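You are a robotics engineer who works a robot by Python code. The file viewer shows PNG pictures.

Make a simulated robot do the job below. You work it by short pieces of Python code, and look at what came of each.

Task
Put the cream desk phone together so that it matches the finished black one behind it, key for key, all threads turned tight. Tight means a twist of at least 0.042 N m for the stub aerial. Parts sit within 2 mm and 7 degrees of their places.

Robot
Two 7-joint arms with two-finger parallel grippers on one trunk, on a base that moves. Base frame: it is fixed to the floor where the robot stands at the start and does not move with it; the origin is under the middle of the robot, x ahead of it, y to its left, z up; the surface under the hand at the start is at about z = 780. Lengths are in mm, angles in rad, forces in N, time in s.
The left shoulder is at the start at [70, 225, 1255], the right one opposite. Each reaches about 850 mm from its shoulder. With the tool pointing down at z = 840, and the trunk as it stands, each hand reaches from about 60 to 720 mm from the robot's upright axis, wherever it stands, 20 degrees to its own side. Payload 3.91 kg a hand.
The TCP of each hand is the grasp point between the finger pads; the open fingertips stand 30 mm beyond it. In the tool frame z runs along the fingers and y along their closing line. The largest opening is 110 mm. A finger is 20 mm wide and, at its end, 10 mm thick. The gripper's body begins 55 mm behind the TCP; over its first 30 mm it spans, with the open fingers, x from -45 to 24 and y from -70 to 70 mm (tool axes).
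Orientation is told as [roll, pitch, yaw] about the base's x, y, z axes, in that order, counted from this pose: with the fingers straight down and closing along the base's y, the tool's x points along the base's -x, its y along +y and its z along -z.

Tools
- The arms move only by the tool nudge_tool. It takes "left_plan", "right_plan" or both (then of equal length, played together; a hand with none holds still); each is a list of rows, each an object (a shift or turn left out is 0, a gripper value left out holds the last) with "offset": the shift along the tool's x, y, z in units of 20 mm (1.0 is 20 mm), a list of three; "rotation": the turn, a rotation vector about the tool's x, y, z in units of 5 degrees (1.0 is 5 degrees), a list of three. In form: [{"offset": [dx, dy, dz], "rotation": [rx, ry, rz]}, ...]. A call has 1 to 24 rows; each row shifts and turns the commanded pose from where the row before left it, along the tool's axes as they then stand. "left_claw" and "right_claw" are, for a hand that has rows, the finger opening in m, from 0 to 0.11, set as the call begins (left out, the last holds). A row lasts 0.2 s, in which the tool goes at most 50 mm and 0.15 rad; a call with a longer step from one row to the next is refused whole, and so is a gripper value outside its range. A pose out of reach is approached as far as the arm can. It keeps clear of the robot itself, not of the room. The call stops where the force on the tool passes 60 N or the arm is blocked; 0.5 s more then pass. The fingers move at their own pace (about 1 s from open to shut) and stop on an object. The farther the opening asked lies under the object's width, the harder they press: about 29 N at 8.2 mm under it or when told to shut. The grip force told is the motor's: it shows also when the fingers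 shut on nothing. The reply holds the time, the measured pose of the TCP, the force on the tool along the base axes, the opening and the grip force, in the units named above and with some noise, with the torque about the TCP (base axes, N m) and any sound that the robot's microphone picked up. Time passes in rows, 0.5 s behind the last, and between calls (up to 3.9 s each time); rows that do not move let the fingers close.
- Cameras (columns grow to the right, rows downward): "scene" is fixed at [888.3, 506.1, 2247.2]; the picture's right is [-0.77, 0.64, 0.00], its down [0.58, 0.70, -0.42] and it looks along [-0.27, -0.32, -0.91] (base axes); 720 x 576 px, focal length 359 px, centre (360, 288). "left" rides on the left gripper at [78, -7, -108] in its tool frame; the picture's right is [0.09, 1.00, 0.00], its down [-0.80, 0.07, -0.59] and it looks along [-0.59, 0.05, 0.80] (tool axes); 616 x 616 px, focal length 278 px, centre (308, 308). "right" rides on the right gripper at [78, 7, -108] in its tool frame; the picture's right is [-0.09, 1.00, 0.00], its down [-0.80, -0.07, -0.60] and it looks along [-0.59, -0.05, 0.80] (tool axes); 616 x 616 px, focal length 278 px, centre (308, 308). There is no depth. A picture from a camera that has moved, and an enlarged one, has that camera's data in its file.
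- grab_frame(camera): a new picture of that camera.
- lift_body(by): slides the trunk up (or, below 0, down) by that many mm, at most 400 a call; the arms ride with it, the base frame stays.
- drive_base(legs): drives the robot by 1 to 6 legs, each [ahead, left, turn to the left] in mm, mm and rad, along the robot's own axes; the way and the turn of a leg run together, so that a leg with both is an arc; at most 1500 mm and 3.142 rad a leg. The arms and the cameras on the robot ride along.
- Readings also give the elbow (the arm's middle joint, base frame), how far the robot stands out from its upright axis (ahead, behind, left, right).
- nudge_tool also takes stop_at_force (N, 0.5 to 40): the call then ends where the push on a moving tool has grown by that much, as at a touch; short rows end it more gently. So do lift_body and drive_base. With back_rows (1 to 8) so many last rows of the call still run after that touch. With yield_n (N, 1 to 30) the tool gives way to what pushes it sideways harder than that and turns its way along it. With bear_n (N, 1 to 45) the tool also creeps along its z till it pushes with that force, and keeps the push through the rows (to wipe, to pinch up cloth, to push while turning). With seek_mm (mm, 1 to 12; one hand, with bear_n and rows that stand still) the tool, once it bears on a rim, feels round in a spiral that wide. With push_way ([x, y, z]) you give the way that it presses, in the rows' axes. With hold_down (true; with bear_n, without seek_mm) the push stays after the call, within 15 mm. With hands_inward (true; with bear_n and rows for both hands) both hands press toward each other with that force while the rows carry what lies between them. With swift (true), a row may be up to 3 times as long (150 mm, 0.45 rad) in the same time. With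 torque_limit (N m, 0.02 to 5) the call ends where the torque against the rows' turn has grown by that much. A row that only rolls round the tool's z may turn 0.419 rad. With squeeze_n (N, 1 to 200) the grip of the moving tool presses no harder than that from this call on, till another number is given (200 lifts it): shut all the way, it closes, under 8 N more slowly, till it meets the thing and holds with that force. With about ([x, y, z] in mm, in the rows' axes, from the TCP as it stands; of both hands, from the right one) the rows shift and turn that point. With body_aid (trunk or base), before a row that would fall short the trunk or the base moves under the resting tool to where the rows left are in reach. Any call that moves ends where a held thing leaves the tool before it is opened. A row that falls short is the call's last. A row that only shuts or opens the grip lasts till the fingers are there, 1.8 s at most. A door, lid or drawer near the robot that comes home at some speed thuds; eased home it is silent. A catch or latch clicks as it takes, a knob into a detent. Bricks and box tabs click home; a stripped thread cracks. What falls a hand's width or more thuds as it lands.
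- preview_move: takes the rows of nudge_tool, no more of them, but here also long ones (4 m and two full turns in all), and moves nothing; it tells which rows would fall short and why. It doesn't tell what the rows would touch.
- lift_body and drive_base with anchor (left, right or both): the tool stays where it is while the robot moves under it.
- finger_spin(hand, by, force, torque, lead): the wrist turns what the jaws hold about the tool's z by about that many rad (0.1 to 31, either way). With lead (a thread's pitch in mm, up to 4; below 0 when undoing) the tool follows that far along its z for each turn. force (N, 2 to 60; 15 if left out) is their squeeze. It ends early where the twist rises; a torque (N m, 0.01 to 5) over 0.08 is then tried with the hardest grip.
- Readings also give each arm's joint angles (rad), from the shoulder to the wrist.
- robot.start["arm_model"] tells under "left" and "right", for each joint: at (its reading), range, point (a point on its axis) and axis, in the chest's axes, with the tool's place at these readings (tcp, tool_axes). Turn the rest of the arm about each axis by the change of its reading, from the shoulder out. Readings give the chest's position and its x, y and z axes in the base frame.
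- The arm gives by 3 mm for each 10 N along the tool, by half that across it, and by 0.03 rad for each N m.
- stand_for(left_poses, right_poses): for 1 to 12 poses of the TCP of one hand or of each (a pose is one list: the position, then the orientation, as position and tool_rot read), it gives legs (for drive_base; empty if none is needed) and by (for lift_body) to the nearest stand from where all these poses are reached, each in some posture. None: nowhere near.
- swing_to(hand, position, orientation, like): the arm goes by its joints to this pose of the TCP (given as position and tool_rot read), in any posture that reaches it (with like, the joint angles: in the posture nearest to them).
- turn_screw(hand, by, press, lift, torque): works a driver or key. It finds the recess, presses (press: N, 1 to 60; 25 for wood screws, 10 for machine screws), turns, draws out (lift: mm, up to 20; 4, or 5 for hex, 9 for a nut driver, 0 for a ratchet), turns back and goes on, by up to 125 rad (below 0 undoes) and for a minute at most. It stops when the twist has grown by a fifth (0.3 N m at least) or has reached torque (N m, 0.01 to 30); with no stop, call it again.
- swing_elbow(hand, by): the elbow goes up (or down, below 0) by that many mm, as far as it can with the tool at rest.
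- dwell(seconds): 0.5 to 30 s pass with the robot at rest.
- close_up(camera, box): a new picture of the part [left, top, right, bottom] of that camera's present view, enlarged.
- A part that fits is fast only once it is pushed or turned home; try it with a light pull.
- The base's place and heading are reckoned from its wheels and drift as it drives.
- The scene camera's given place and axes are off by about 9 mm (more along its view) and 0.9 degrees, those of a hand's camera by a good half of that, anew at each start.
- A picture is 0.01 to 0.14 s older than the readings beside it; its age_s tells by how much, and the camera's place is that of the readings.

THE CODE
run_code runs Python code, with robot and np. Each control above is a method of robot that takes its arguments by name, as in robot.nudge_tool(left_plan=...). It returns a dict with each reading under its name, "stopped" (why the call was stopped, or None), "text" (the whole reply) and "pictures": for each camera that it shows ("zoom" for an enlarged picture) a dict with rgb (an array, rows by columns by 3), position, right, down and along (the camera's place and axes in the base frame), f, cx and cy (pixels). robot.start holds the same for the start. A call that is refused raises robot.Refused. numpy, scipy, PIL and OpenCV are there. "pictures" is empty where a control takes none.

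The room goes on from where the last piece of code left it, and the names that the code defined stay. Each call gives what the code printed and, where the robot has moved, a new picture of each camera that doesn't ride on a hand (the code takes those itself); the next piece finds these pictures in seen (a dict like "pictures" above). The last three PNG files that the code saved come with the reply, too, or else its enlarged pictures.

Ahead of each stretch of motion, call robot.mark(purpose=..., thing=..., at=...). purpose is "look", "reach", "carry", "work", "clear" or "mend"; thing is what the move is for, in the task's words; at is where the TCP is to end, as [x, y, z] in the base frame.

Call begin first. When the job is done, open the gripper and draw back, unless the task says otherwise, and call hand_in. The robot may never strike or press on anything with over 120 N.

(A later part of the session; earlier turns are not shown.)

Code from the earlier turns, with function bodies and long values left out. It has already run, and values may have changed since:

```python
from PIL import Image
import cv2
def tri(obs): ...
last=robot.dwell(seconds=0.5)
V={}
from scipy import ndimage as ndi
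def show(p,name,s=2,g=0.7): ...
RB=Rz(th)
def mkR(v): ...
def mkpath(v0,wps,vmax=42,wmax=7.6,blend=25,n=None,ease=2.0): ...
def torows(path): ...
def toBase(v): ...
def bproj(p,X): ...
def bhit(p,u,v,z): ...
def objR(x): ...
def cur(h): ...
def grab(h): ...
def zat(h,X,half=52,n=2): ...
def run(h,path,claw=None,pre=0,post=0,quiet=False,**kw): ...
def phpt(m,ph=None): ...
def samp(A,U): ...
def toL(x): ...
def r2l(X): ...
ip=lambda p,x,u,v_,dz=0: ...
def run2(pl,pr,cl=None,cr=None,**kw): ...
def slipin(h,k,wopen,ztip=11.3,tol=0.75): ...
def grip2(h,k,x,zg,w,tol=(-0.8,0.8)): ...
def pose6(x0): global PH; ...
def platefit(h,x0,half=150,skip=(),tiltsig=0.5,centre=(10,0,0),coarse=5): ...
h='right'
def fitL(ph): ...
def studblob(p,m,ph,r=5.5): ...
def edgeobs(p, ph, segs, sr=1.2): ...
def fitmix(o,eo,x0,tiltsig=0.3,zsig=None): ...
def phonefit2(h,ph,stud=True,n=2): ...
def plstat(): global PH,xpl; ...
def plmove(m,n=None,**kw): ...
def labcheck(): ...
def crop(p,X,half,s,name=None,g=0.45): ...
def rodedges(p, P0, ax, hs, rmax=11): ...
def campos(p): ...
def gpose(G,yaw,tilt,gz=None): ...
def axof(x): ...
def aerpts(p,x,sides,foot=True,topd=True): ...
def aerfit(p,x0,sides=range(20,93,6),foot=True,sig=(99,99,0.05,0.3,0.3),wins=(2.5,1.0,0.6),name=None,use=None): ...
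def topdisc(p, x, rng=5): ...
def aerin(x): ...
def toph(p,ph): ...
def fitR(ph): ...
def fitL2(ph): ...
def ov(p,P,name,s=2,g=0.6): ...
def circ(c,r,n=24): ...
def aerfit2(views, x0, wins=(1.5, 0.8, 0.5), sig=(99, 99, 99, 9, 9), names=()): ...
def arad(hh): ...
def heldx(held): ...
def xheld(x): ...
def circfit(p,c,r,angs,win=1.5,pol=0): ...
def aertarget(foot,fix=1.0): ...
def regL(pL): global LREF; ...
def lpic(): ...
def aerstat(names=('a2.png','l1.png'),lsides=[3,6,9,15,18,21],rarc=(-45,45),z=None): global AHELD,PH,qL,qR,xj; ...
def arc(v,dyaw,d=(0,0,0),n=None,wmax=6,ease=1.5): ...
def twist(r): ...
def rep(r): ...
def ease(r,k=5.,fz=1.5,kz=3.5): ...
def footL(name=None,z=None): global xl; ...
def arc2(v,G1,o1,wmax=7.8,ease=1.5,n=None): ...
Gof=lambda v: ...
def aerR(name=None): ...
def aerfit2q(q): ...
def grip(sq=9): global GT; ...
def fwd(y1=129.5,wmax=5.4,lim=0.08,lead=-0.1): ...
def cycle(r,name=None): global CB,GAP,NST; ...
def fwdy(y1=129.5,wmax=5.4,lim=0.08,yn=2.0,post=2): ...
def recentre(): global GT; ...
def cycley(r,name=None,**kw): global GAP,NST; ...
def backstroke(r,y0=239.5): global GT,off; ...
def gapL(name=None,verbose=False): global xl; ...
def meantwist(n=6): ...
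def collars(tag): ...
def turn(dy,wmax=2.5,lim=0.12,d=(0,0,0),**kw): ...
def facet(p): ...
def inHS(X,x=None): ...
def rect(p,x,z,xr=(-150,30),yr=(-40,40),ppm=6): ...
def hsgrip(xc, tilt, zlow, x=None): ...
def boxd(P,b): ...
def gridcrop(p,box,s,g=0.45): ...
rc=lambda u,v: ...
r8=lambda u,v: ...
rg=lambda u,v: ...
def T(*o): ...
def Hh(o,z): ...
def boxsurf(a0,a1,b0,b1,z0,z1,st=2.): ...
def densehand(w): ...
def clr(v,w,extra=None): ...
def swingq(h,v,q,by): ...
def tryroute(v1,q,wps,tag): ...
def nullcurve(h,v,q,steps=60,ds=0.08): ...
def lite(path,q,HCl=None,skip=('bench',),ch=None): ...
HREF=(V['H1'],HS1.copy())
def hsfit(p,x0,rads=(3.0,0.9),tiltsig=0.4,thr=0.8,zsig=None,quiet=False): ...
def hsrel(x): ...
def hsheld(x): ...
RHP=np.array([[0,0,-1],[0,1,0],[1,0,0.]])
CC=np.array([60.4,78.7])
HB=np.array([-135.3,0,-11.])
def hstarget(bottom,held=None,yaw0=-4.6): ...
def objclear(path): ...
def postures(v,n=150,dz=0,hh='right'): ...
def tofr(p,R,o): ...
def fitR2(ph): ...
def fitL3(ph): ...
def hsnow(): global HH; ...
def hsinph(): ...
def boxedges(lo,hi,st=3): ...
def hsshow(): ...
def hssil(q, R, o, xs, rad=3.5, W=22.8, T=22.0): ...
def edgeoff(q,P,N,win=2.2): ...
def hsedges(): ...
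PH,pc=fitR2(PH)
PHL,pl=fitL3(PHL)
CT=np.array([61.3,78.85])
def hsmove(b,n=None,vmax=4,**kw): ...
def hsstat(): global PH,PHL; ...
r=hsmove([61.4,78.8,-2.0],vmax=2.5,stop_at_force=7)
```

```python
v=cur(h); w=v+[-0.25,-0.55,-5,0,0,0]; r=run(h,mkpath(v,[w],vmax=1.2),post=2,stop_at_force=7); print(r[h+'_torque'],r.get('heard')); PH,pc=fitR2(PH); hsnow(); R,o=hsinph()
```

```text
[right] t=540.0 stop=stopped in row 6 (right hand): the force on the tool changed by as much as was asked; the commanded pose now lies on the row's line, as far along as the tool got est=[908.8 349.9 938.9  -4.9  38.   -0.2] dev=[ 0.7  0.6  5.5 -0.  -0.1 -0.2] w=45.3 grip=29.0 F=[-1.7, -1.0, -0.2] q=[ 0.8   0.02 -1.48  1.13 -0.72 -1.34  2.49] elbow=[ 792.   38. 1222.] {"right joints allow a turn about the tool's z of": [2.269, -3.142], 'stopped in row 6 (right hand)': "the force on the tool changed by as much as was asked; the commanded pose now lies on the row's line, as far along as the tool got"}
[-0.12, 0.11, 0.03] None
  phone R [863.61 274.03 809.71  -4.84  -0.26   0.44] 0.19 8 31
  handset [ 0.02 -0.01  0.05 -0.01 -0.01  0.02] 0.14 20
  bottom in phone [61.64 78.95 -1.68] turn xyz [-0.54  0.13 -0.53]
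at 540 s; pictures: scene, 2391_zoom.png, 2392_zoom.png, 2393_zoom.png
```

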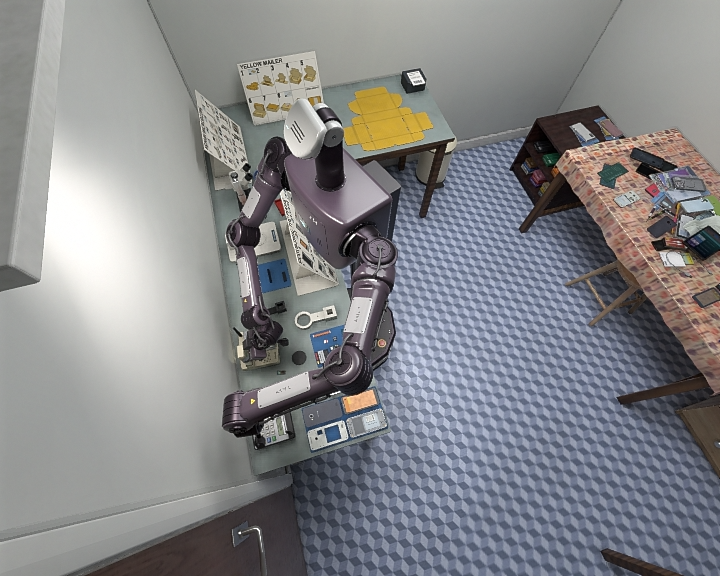

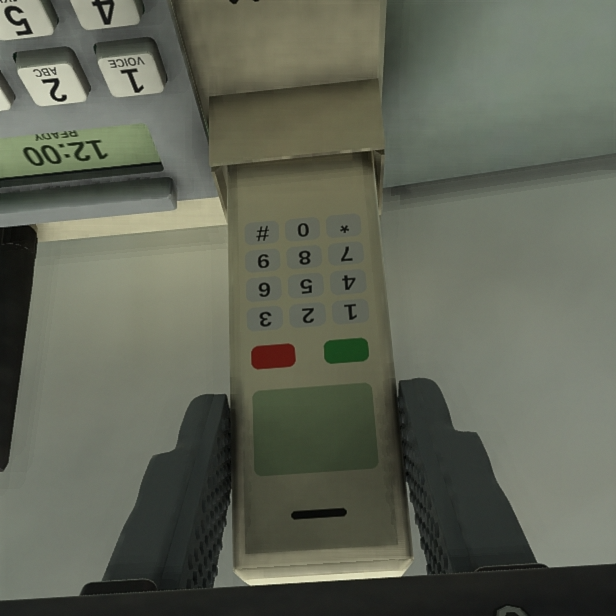

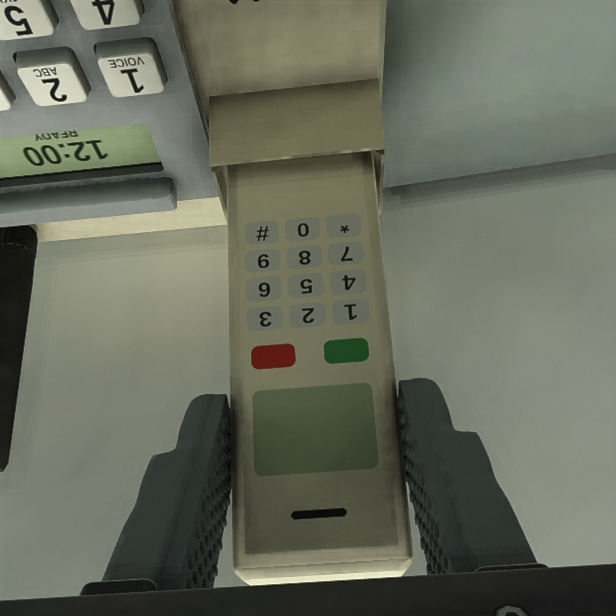

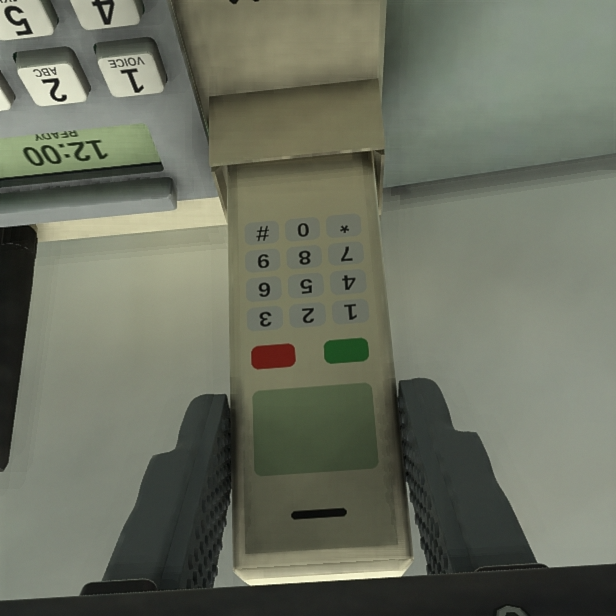

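```python
c=[]
for k,p in V.items():
    if not isinstance(p,dict) or 'rgb' not in p or k.startswith(('c','hs')): continue
    try:
        X=np.array([878,546,900.]); cp=campos(p); d=(X@RB.T-np.array(p['position']))@np.array(p['along']); uv=bproj(p,X)
        if d>0 and -40<uv[0]<656 and -40<uv[1]<656 and cp[0]>885: c.append(k); print(k,uv.round(),cp.round(),round(p['f']/d,2))
    except Exception as e: pass
for i,k in enumerate(c[:3]): show(V[k],f'b{i}.png',s=1.5,g=0.5)
import glob,os; print(len(glob.glob('*_right.png')),sorted(glob.glob('*right*.png'))[-8:])
```

```text
RC [ 31. 639.] [ 947. -433.  949.] 0.52
1 ['f_right.png']
at 540 s; pictures: b0.png
```

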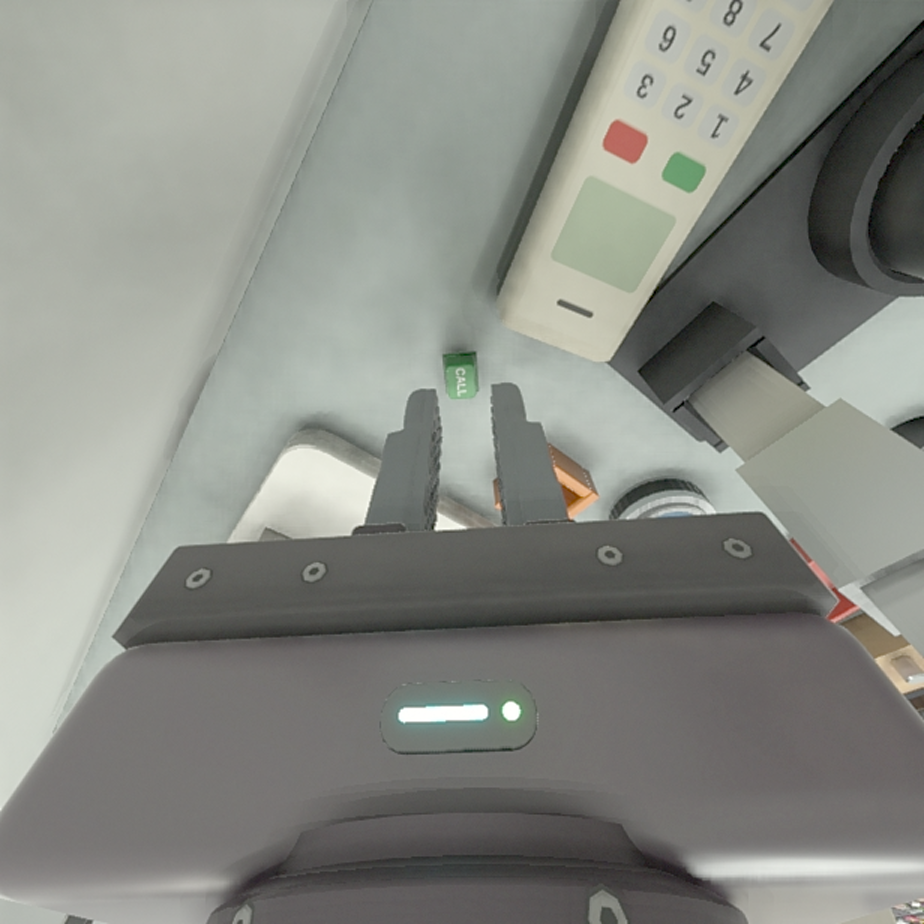

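```python
p=grab(h); show(p,'a1.png',s=1.6,g=0.55)
s=robot.close_up(camera='scene',box=[225,310,325,410])['pictures']['zoom']; Image.fromarray(cv2.resize((255*(s['rgb']/255.)**0.7).astype(np.uint8),None,fx=1.3,fy=1.3)).save('s1.png')
show(grab('left'),'l1.png',s=1.6,g=0.55)
```

```text
at 540 s; pictures: a1.png, s1.png, l1.png
```

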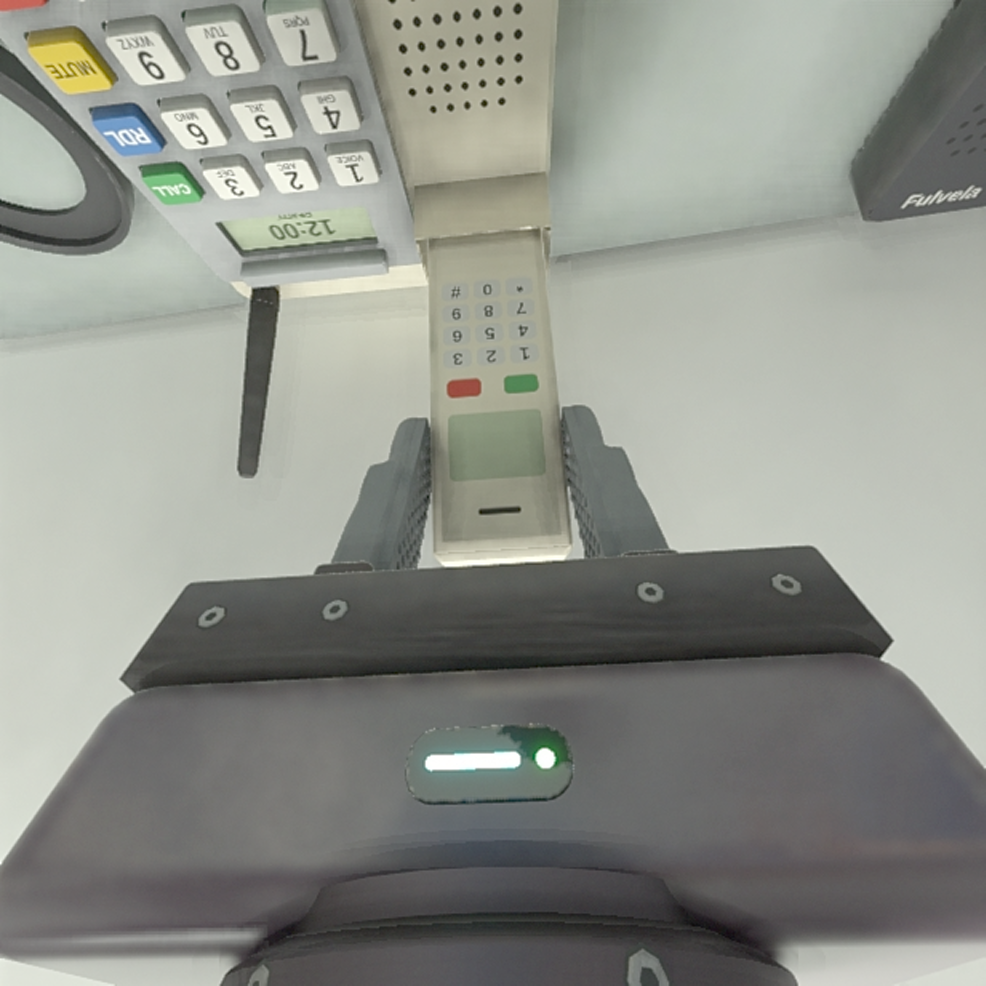

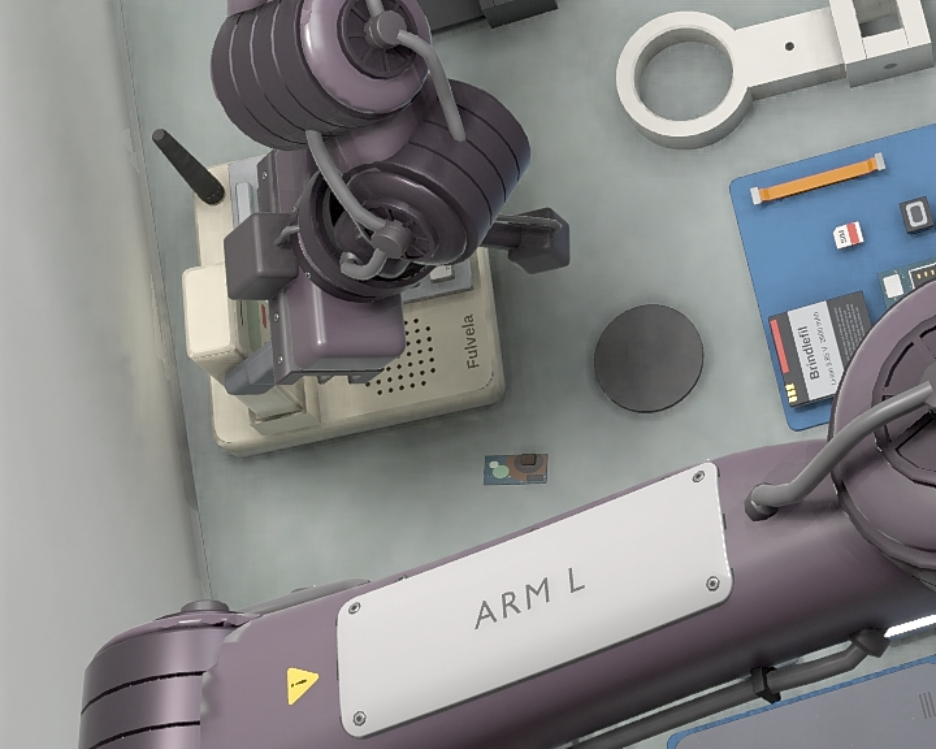

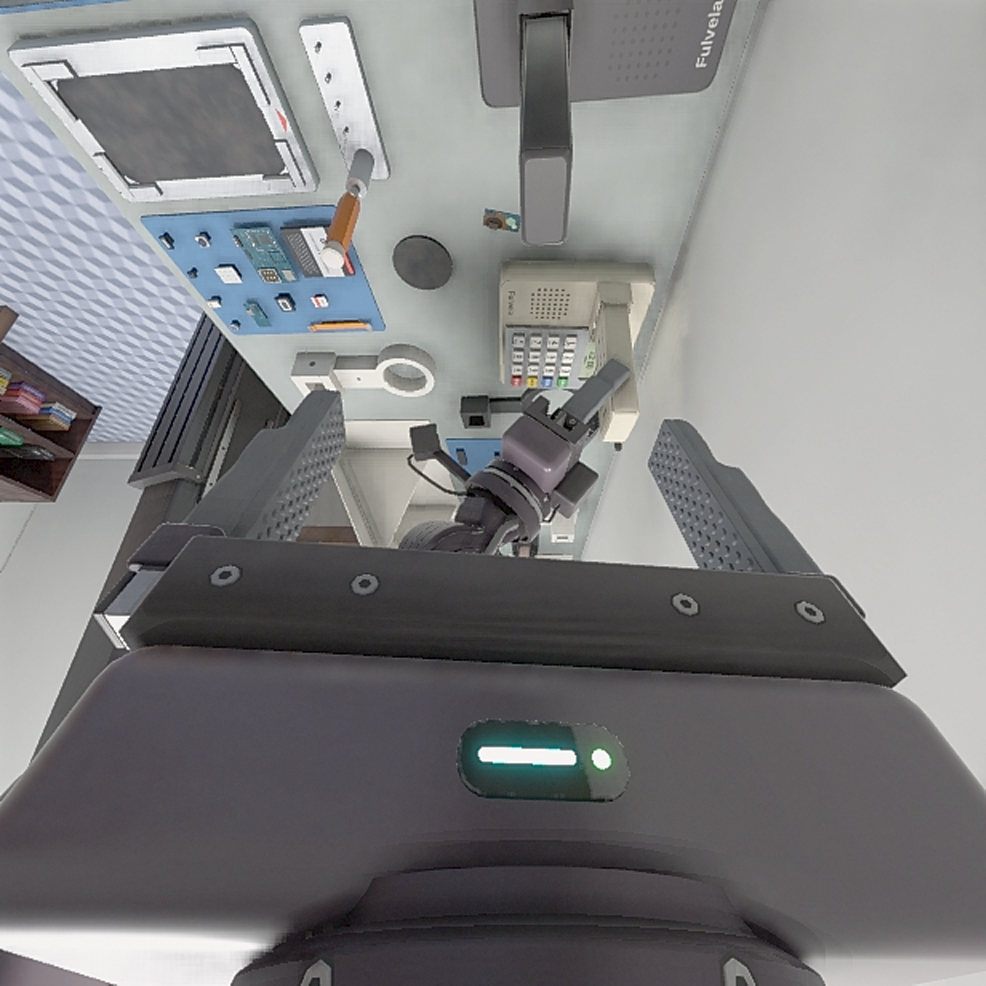

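```python
v=cur(h); zt=mkR(v)[:,2]; w=v.copy(); w[:3]+=-105*zt+[-10,-10,0]; w1=v.copy(); w1[:3]+=-45*zt
pth=mkpath(v,[w1,w],vmax=26); a=lite(pth,last[h+'_joint angles']); print({k:a[k] for k in a if k!='Q'}); pv=robot.preview_move(right_plan=torows(pth))['text']; print(pv)
if not a['fails'] and a['arm']>30 and 'every row' in pv:
    robot.mark(purpose='clear',thing='handset',at=[float(x) for x in toBase(w)[:3]])
    r=run(h,pth,claw=85,pre=1,post=1); print(r.get('heard'))
    p=grab(h); show(p,'a1.png',s=1.8); pl=zat('left',phpt([50,40,60],PHL),70,3); show(pl,'l1.png',s=1.8)
```

```text
{'fails': 0, 'arm': 104.0, 'slf': 37, 'q': array([ 0.55,  0.02, -1.17,  1.49, -0.92, -1.76,  2.46]), 'dq': np.float64(0.1), 'e': array([ 743.,   21., 1180.])}
every row is in reach
  [right] t=542.7 stop=None est=[ 833.6  346.1 1021.3   -5.1   38.     0.1] dev=[-1.4  0.5 -0.8 -0.4  0.1  0.6] w=85.2 grip=0.0 F=[-0.6, 1.4, 0.5] q=[ 0.55  0.04 -1.19  1.51 -0.86 -1.76  2.42] elbow=[ 743.   14. 1180.] {"right joints allow a turn about the tool's z of": [2.269, -1.745]}
None
at 543 s; pictures: scene, a1.png, l1.png
```

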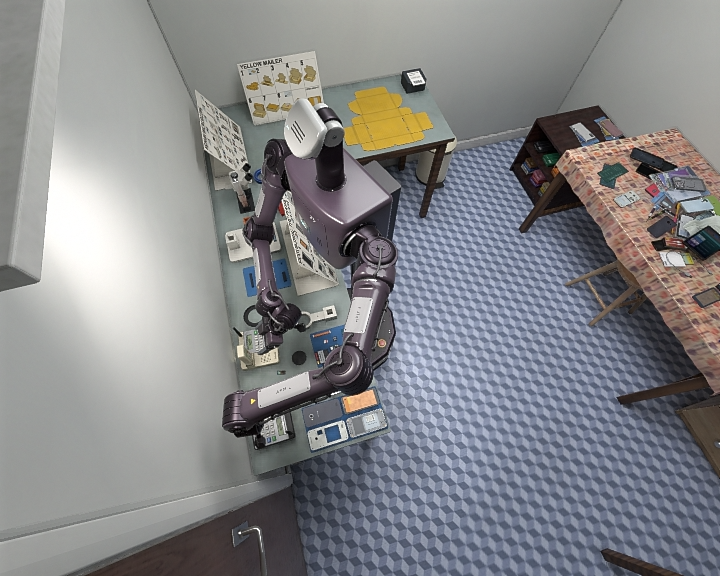

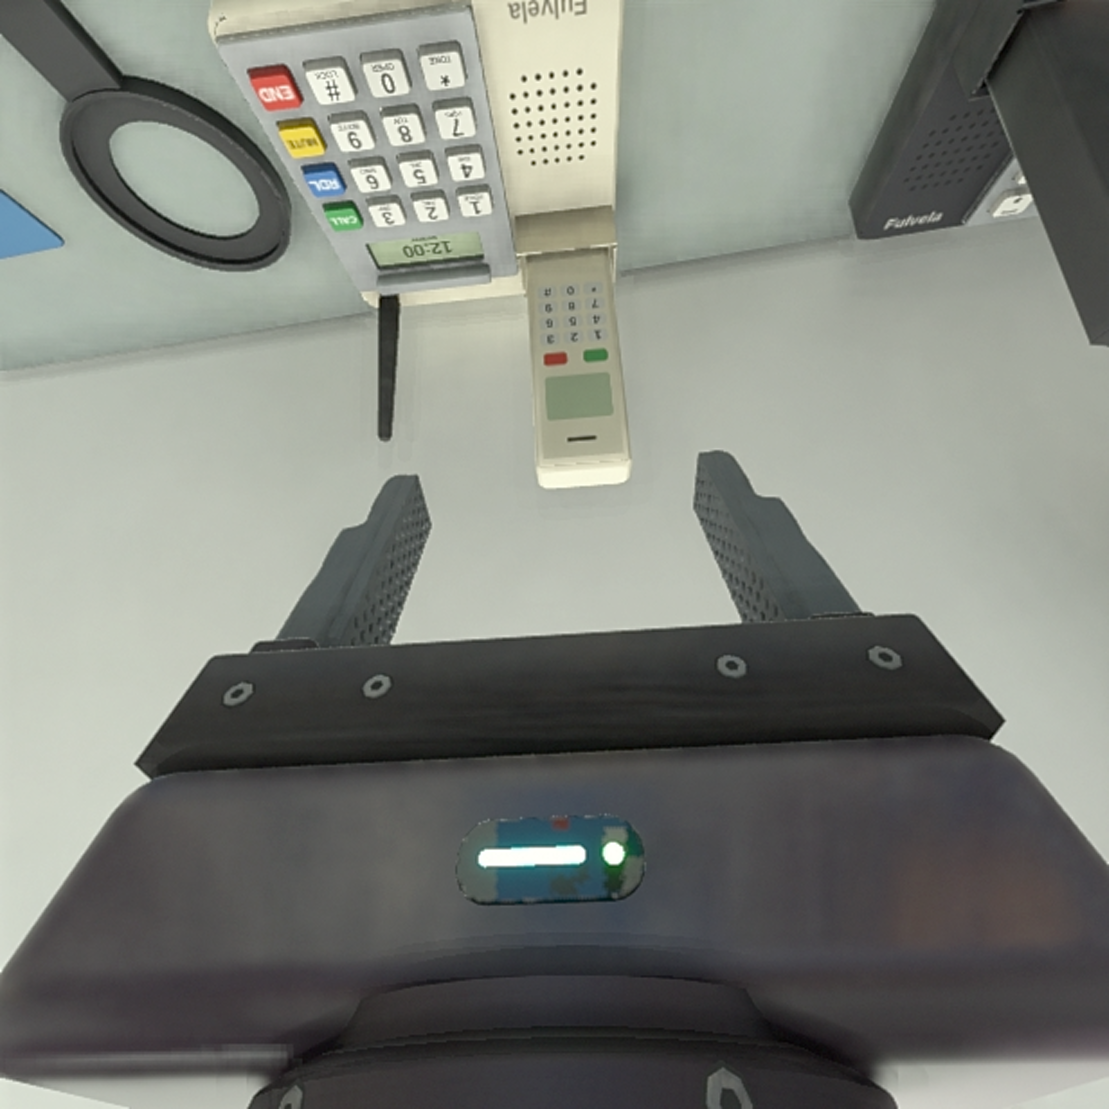

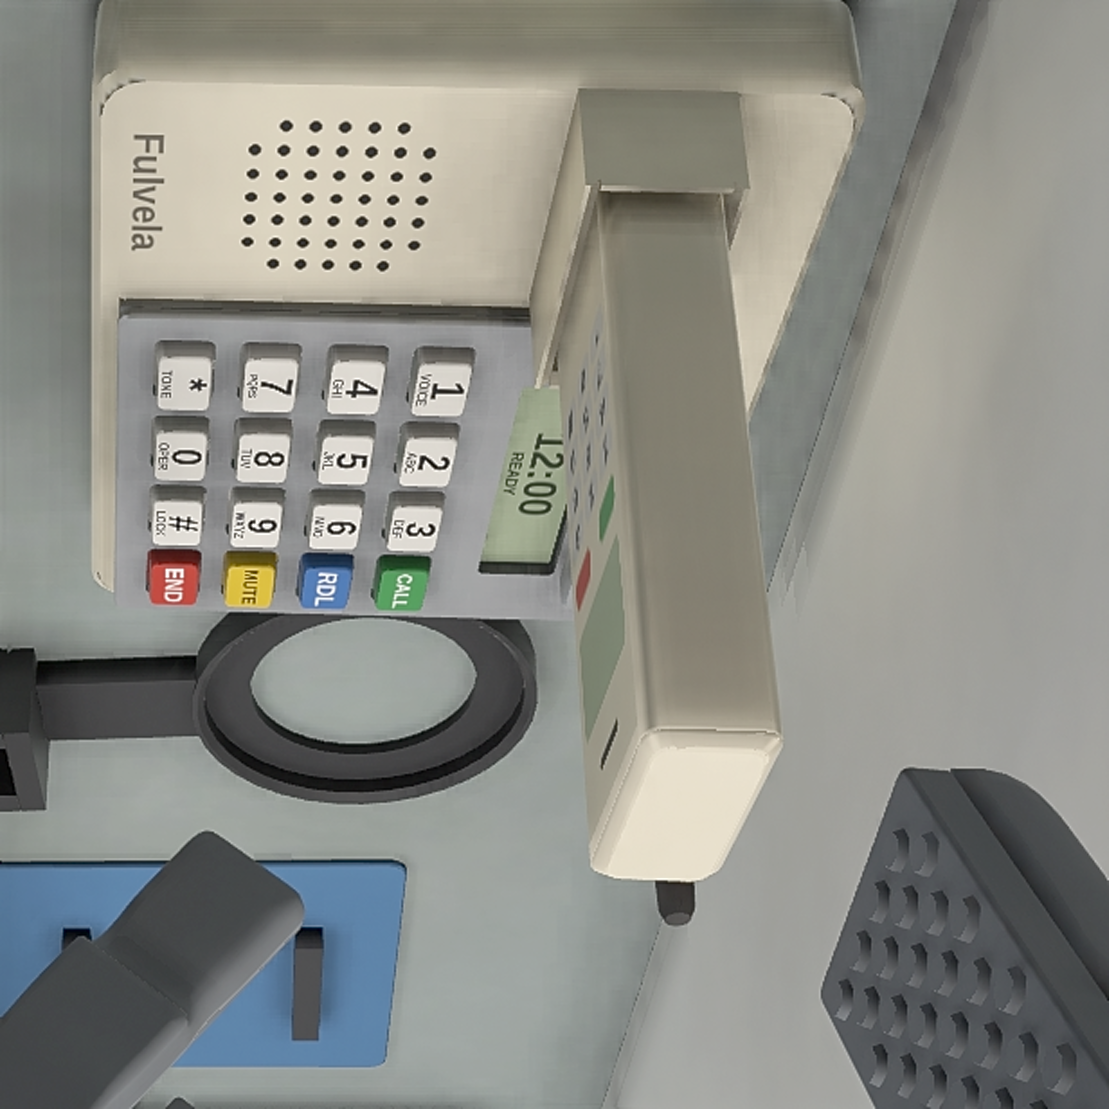

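```python
PH,pc=fitR2(PH); PHL,pl=fitL3(PHL)
Rh=objR(PH)@RHP; o=phpt([*CC,-1.7])-Rh@HB; p=zat(h,o+Rh@[-55,0,0],90,3); d=hsfit(tofr(p,Rh,o),np.zeros(6),tiltsig=2,rads=(3,0.9),thr=0.7)
print('handset off its middle (up, left, front) mm, and turn deg:',d.round(2))
# black handset's top, from two views of the left camera and the scene
pL=grab('left'); a=zat('left',np.array([865,546,950.]),70,3); show(a,'l1.png',s=1.5,g=0.5); V['bkL']=a
s0=robot.start['pictures']['scene']['rgb']; s1=robot.grab_frame(camera='scene')['pictures']['scene']['rgb']
cr=lambda s:cv2.resize(s[150:480,190:400],None,fx=3.2,fy=3.2,interpolation=cv2.INTER_CUBIC); Image.fromarray(np.hstack([cr(s0),cr(s1)])).save('s1.png')
for z in(950,955,960): print(z,[bhit(pL,u/1.6,v/1.6,z).round(1).tolist() for u,v in((524,153),(569,150),(524,243),(565,243))])
```

```text
phone R [863.28 273.87 810.27  -4.73  -0.11   0.44] 0.16 16 45
  phone L [864.69 273.74 809.17  -4.6   -0.     0.28] 0.16 16 45
  handset [-1.64  1.71 -2.86  0.54  0.1  -0.53] 0.08 20
handset off its middle (up, left, front) mm, and turn deg: [-1.64  1.71 -2.86  0.54  0.1  -0.53]
950 [[853.9, 563.7, 950.0], [874.2, 563.5, 950.0], [852.7, 519.5, 950.0], [874.9, 518.2, 950.0]]
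955 [[854.0, 566.3, 955.0], [873.9, 566.1, 955.0], [852.8, 523.1, 955.0], [874.6, 521.8, 955.0]]
960 [[854.2, 568.9, 960.0], [873.6, 568.7, 960.0], [853.0, 526.7, 960.0], [874.3, 525.4, 960.0]]
at 543 s; pictures: l1.png, s1.png
```

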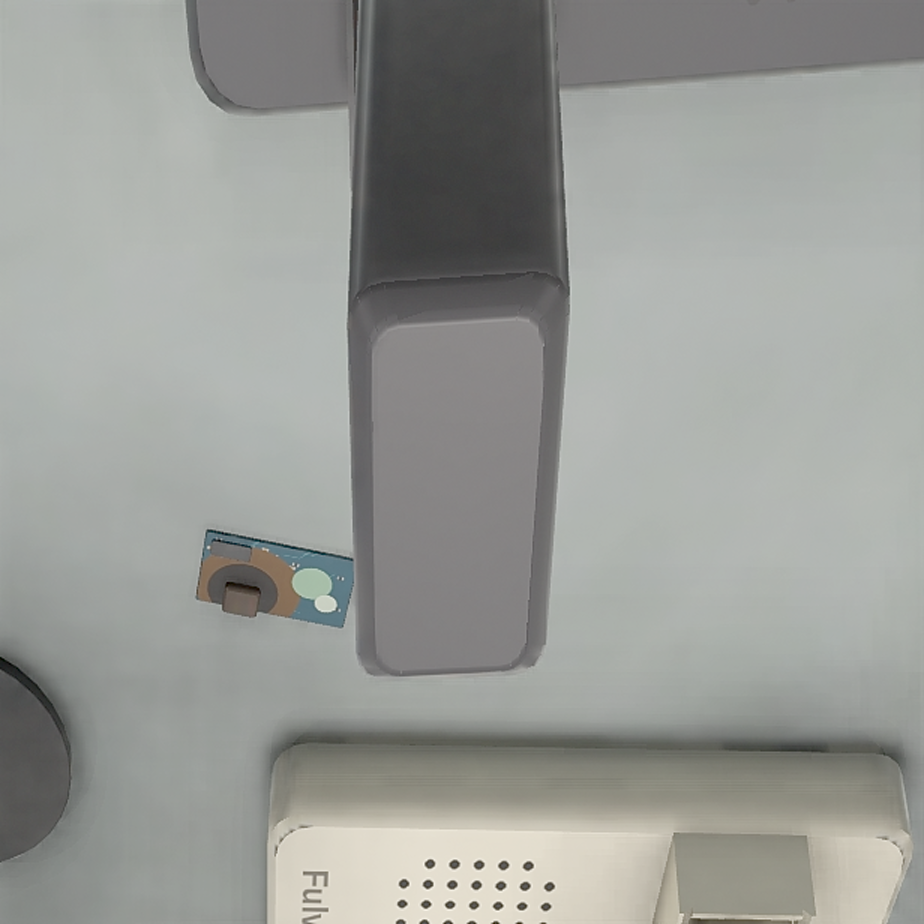

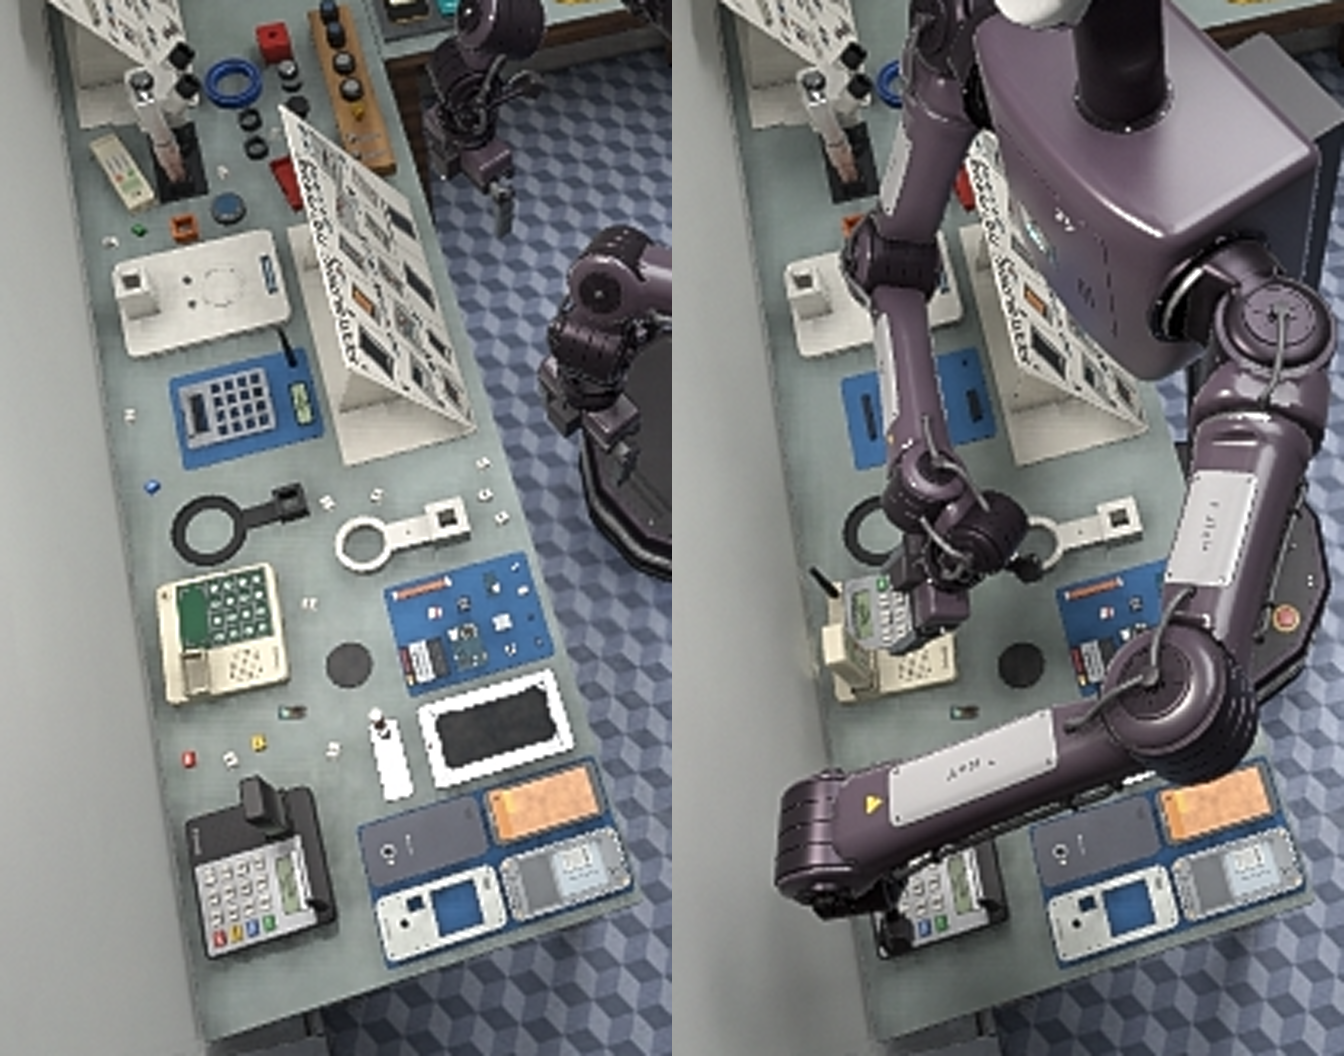

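```python
qr=toph(zat(h,phpt([60,78,85]),75,4),PH); ql=toph(zat('left',phpt([60,78,85],PHL),60,4),PHL)
Rn=RHP; on=np.array([CC[0],CC[1],0.])-RHP@np.array([-135.,0,-11])
def feats(q,x):
    qq=tofr(q,Rn,on); pr,xr=HREF; nz=lambda a:(a-a.mean(-1,keepdims=True))/(a.std(-1,keepdims=True)+1e-6); out={}
    Gr=ndi.gaussian_filter(pr['rgb'].astype(float)[...,[0,2]].mean(2),1.2); G=ndi.gaussian_filter(qq['rgb'].astype(float)[...,[0,2]].mean(2),0.7)
    for nm,(cx,cy,rx,ry) in dict(slot=(0,0,4,10),green=(-45.5,10,5.5,8),red=(-45.5,-10,5.5,8),screen=(-23,0,14,18)).items():
        M=np.array([[cx+a,cy+b,0] for a in np.arange(-rx,rx+.01,.7) for b in np.arange(-ry,ry+.01,.7)]); T=nz(samp(Gr,bproj(pr,M@objR(xr).T+xr[:3]))); d0=np.zeros(3)
        for rr,st in((9,0.6),(0.6,0.08)):
            gg=np.arange(-rr,rr+1e-6,st); d=np.array([[a,b,0] for a in gg for b in gg])+d0; sc=(nz(samp(G,bproj(qq,M[None]+d[:,None])))*T).mean(1); d0=d[sc.argmax()]
        out[nm]=(qq,*bproj(qq,np.array([cx,cy,0])+d0),round(sc.max(),2),np.array([cx,cy,0]))
    return out
fr,fl=feats(qr,None),feats(ql,None)
for k in fr: X,e=tri([fr[k][:3],fl[k][:3]]); print(k,'off nominal (up, left, front)',(X@RB-fr[k][4]).round(2),e,fr[k][3],fl[k][3])
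p=zat(h,phpt([30,25,30]),135,3); Image.fromarray(cv2.resize((255*(p['rgb'][::-1,::-1]/255.)**0.8).astype(np.uint8),None,fx=1.8,fy=1.8,interpolation=cv2.INTER_CUBIC)).save('a1.png')
```

```text
slot off nominal (up, left, front) [-0.35  1.64  1.47] [0.2, 0.2] 0.97 0.98
green off nominal (up, left, front) [0.17 0.96 1.3 ] [0.3, 0.3] 0.99 0.99
red off nominal (up, left, front) [0.14 1.22 1.31] [0.2, 0.2] 0.98 0.98
screen off nominal (up, left, front) [-0.04  0.99  1.57] [0.3, 0.3] 0.91 0.88
at 543 s; pictures: a1.png
```

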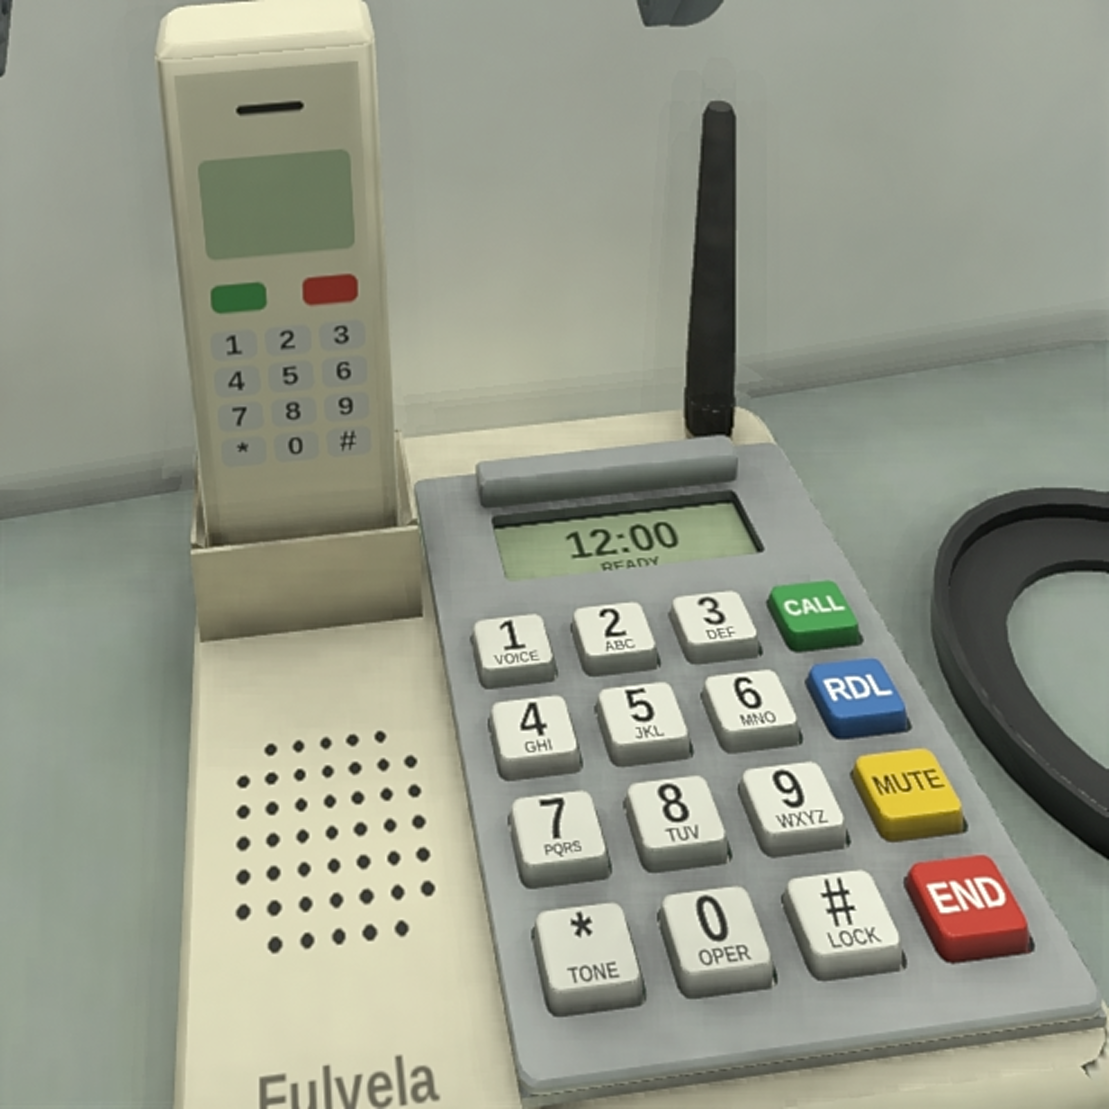

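Request:
hand_in()

```text
Handed in.
```

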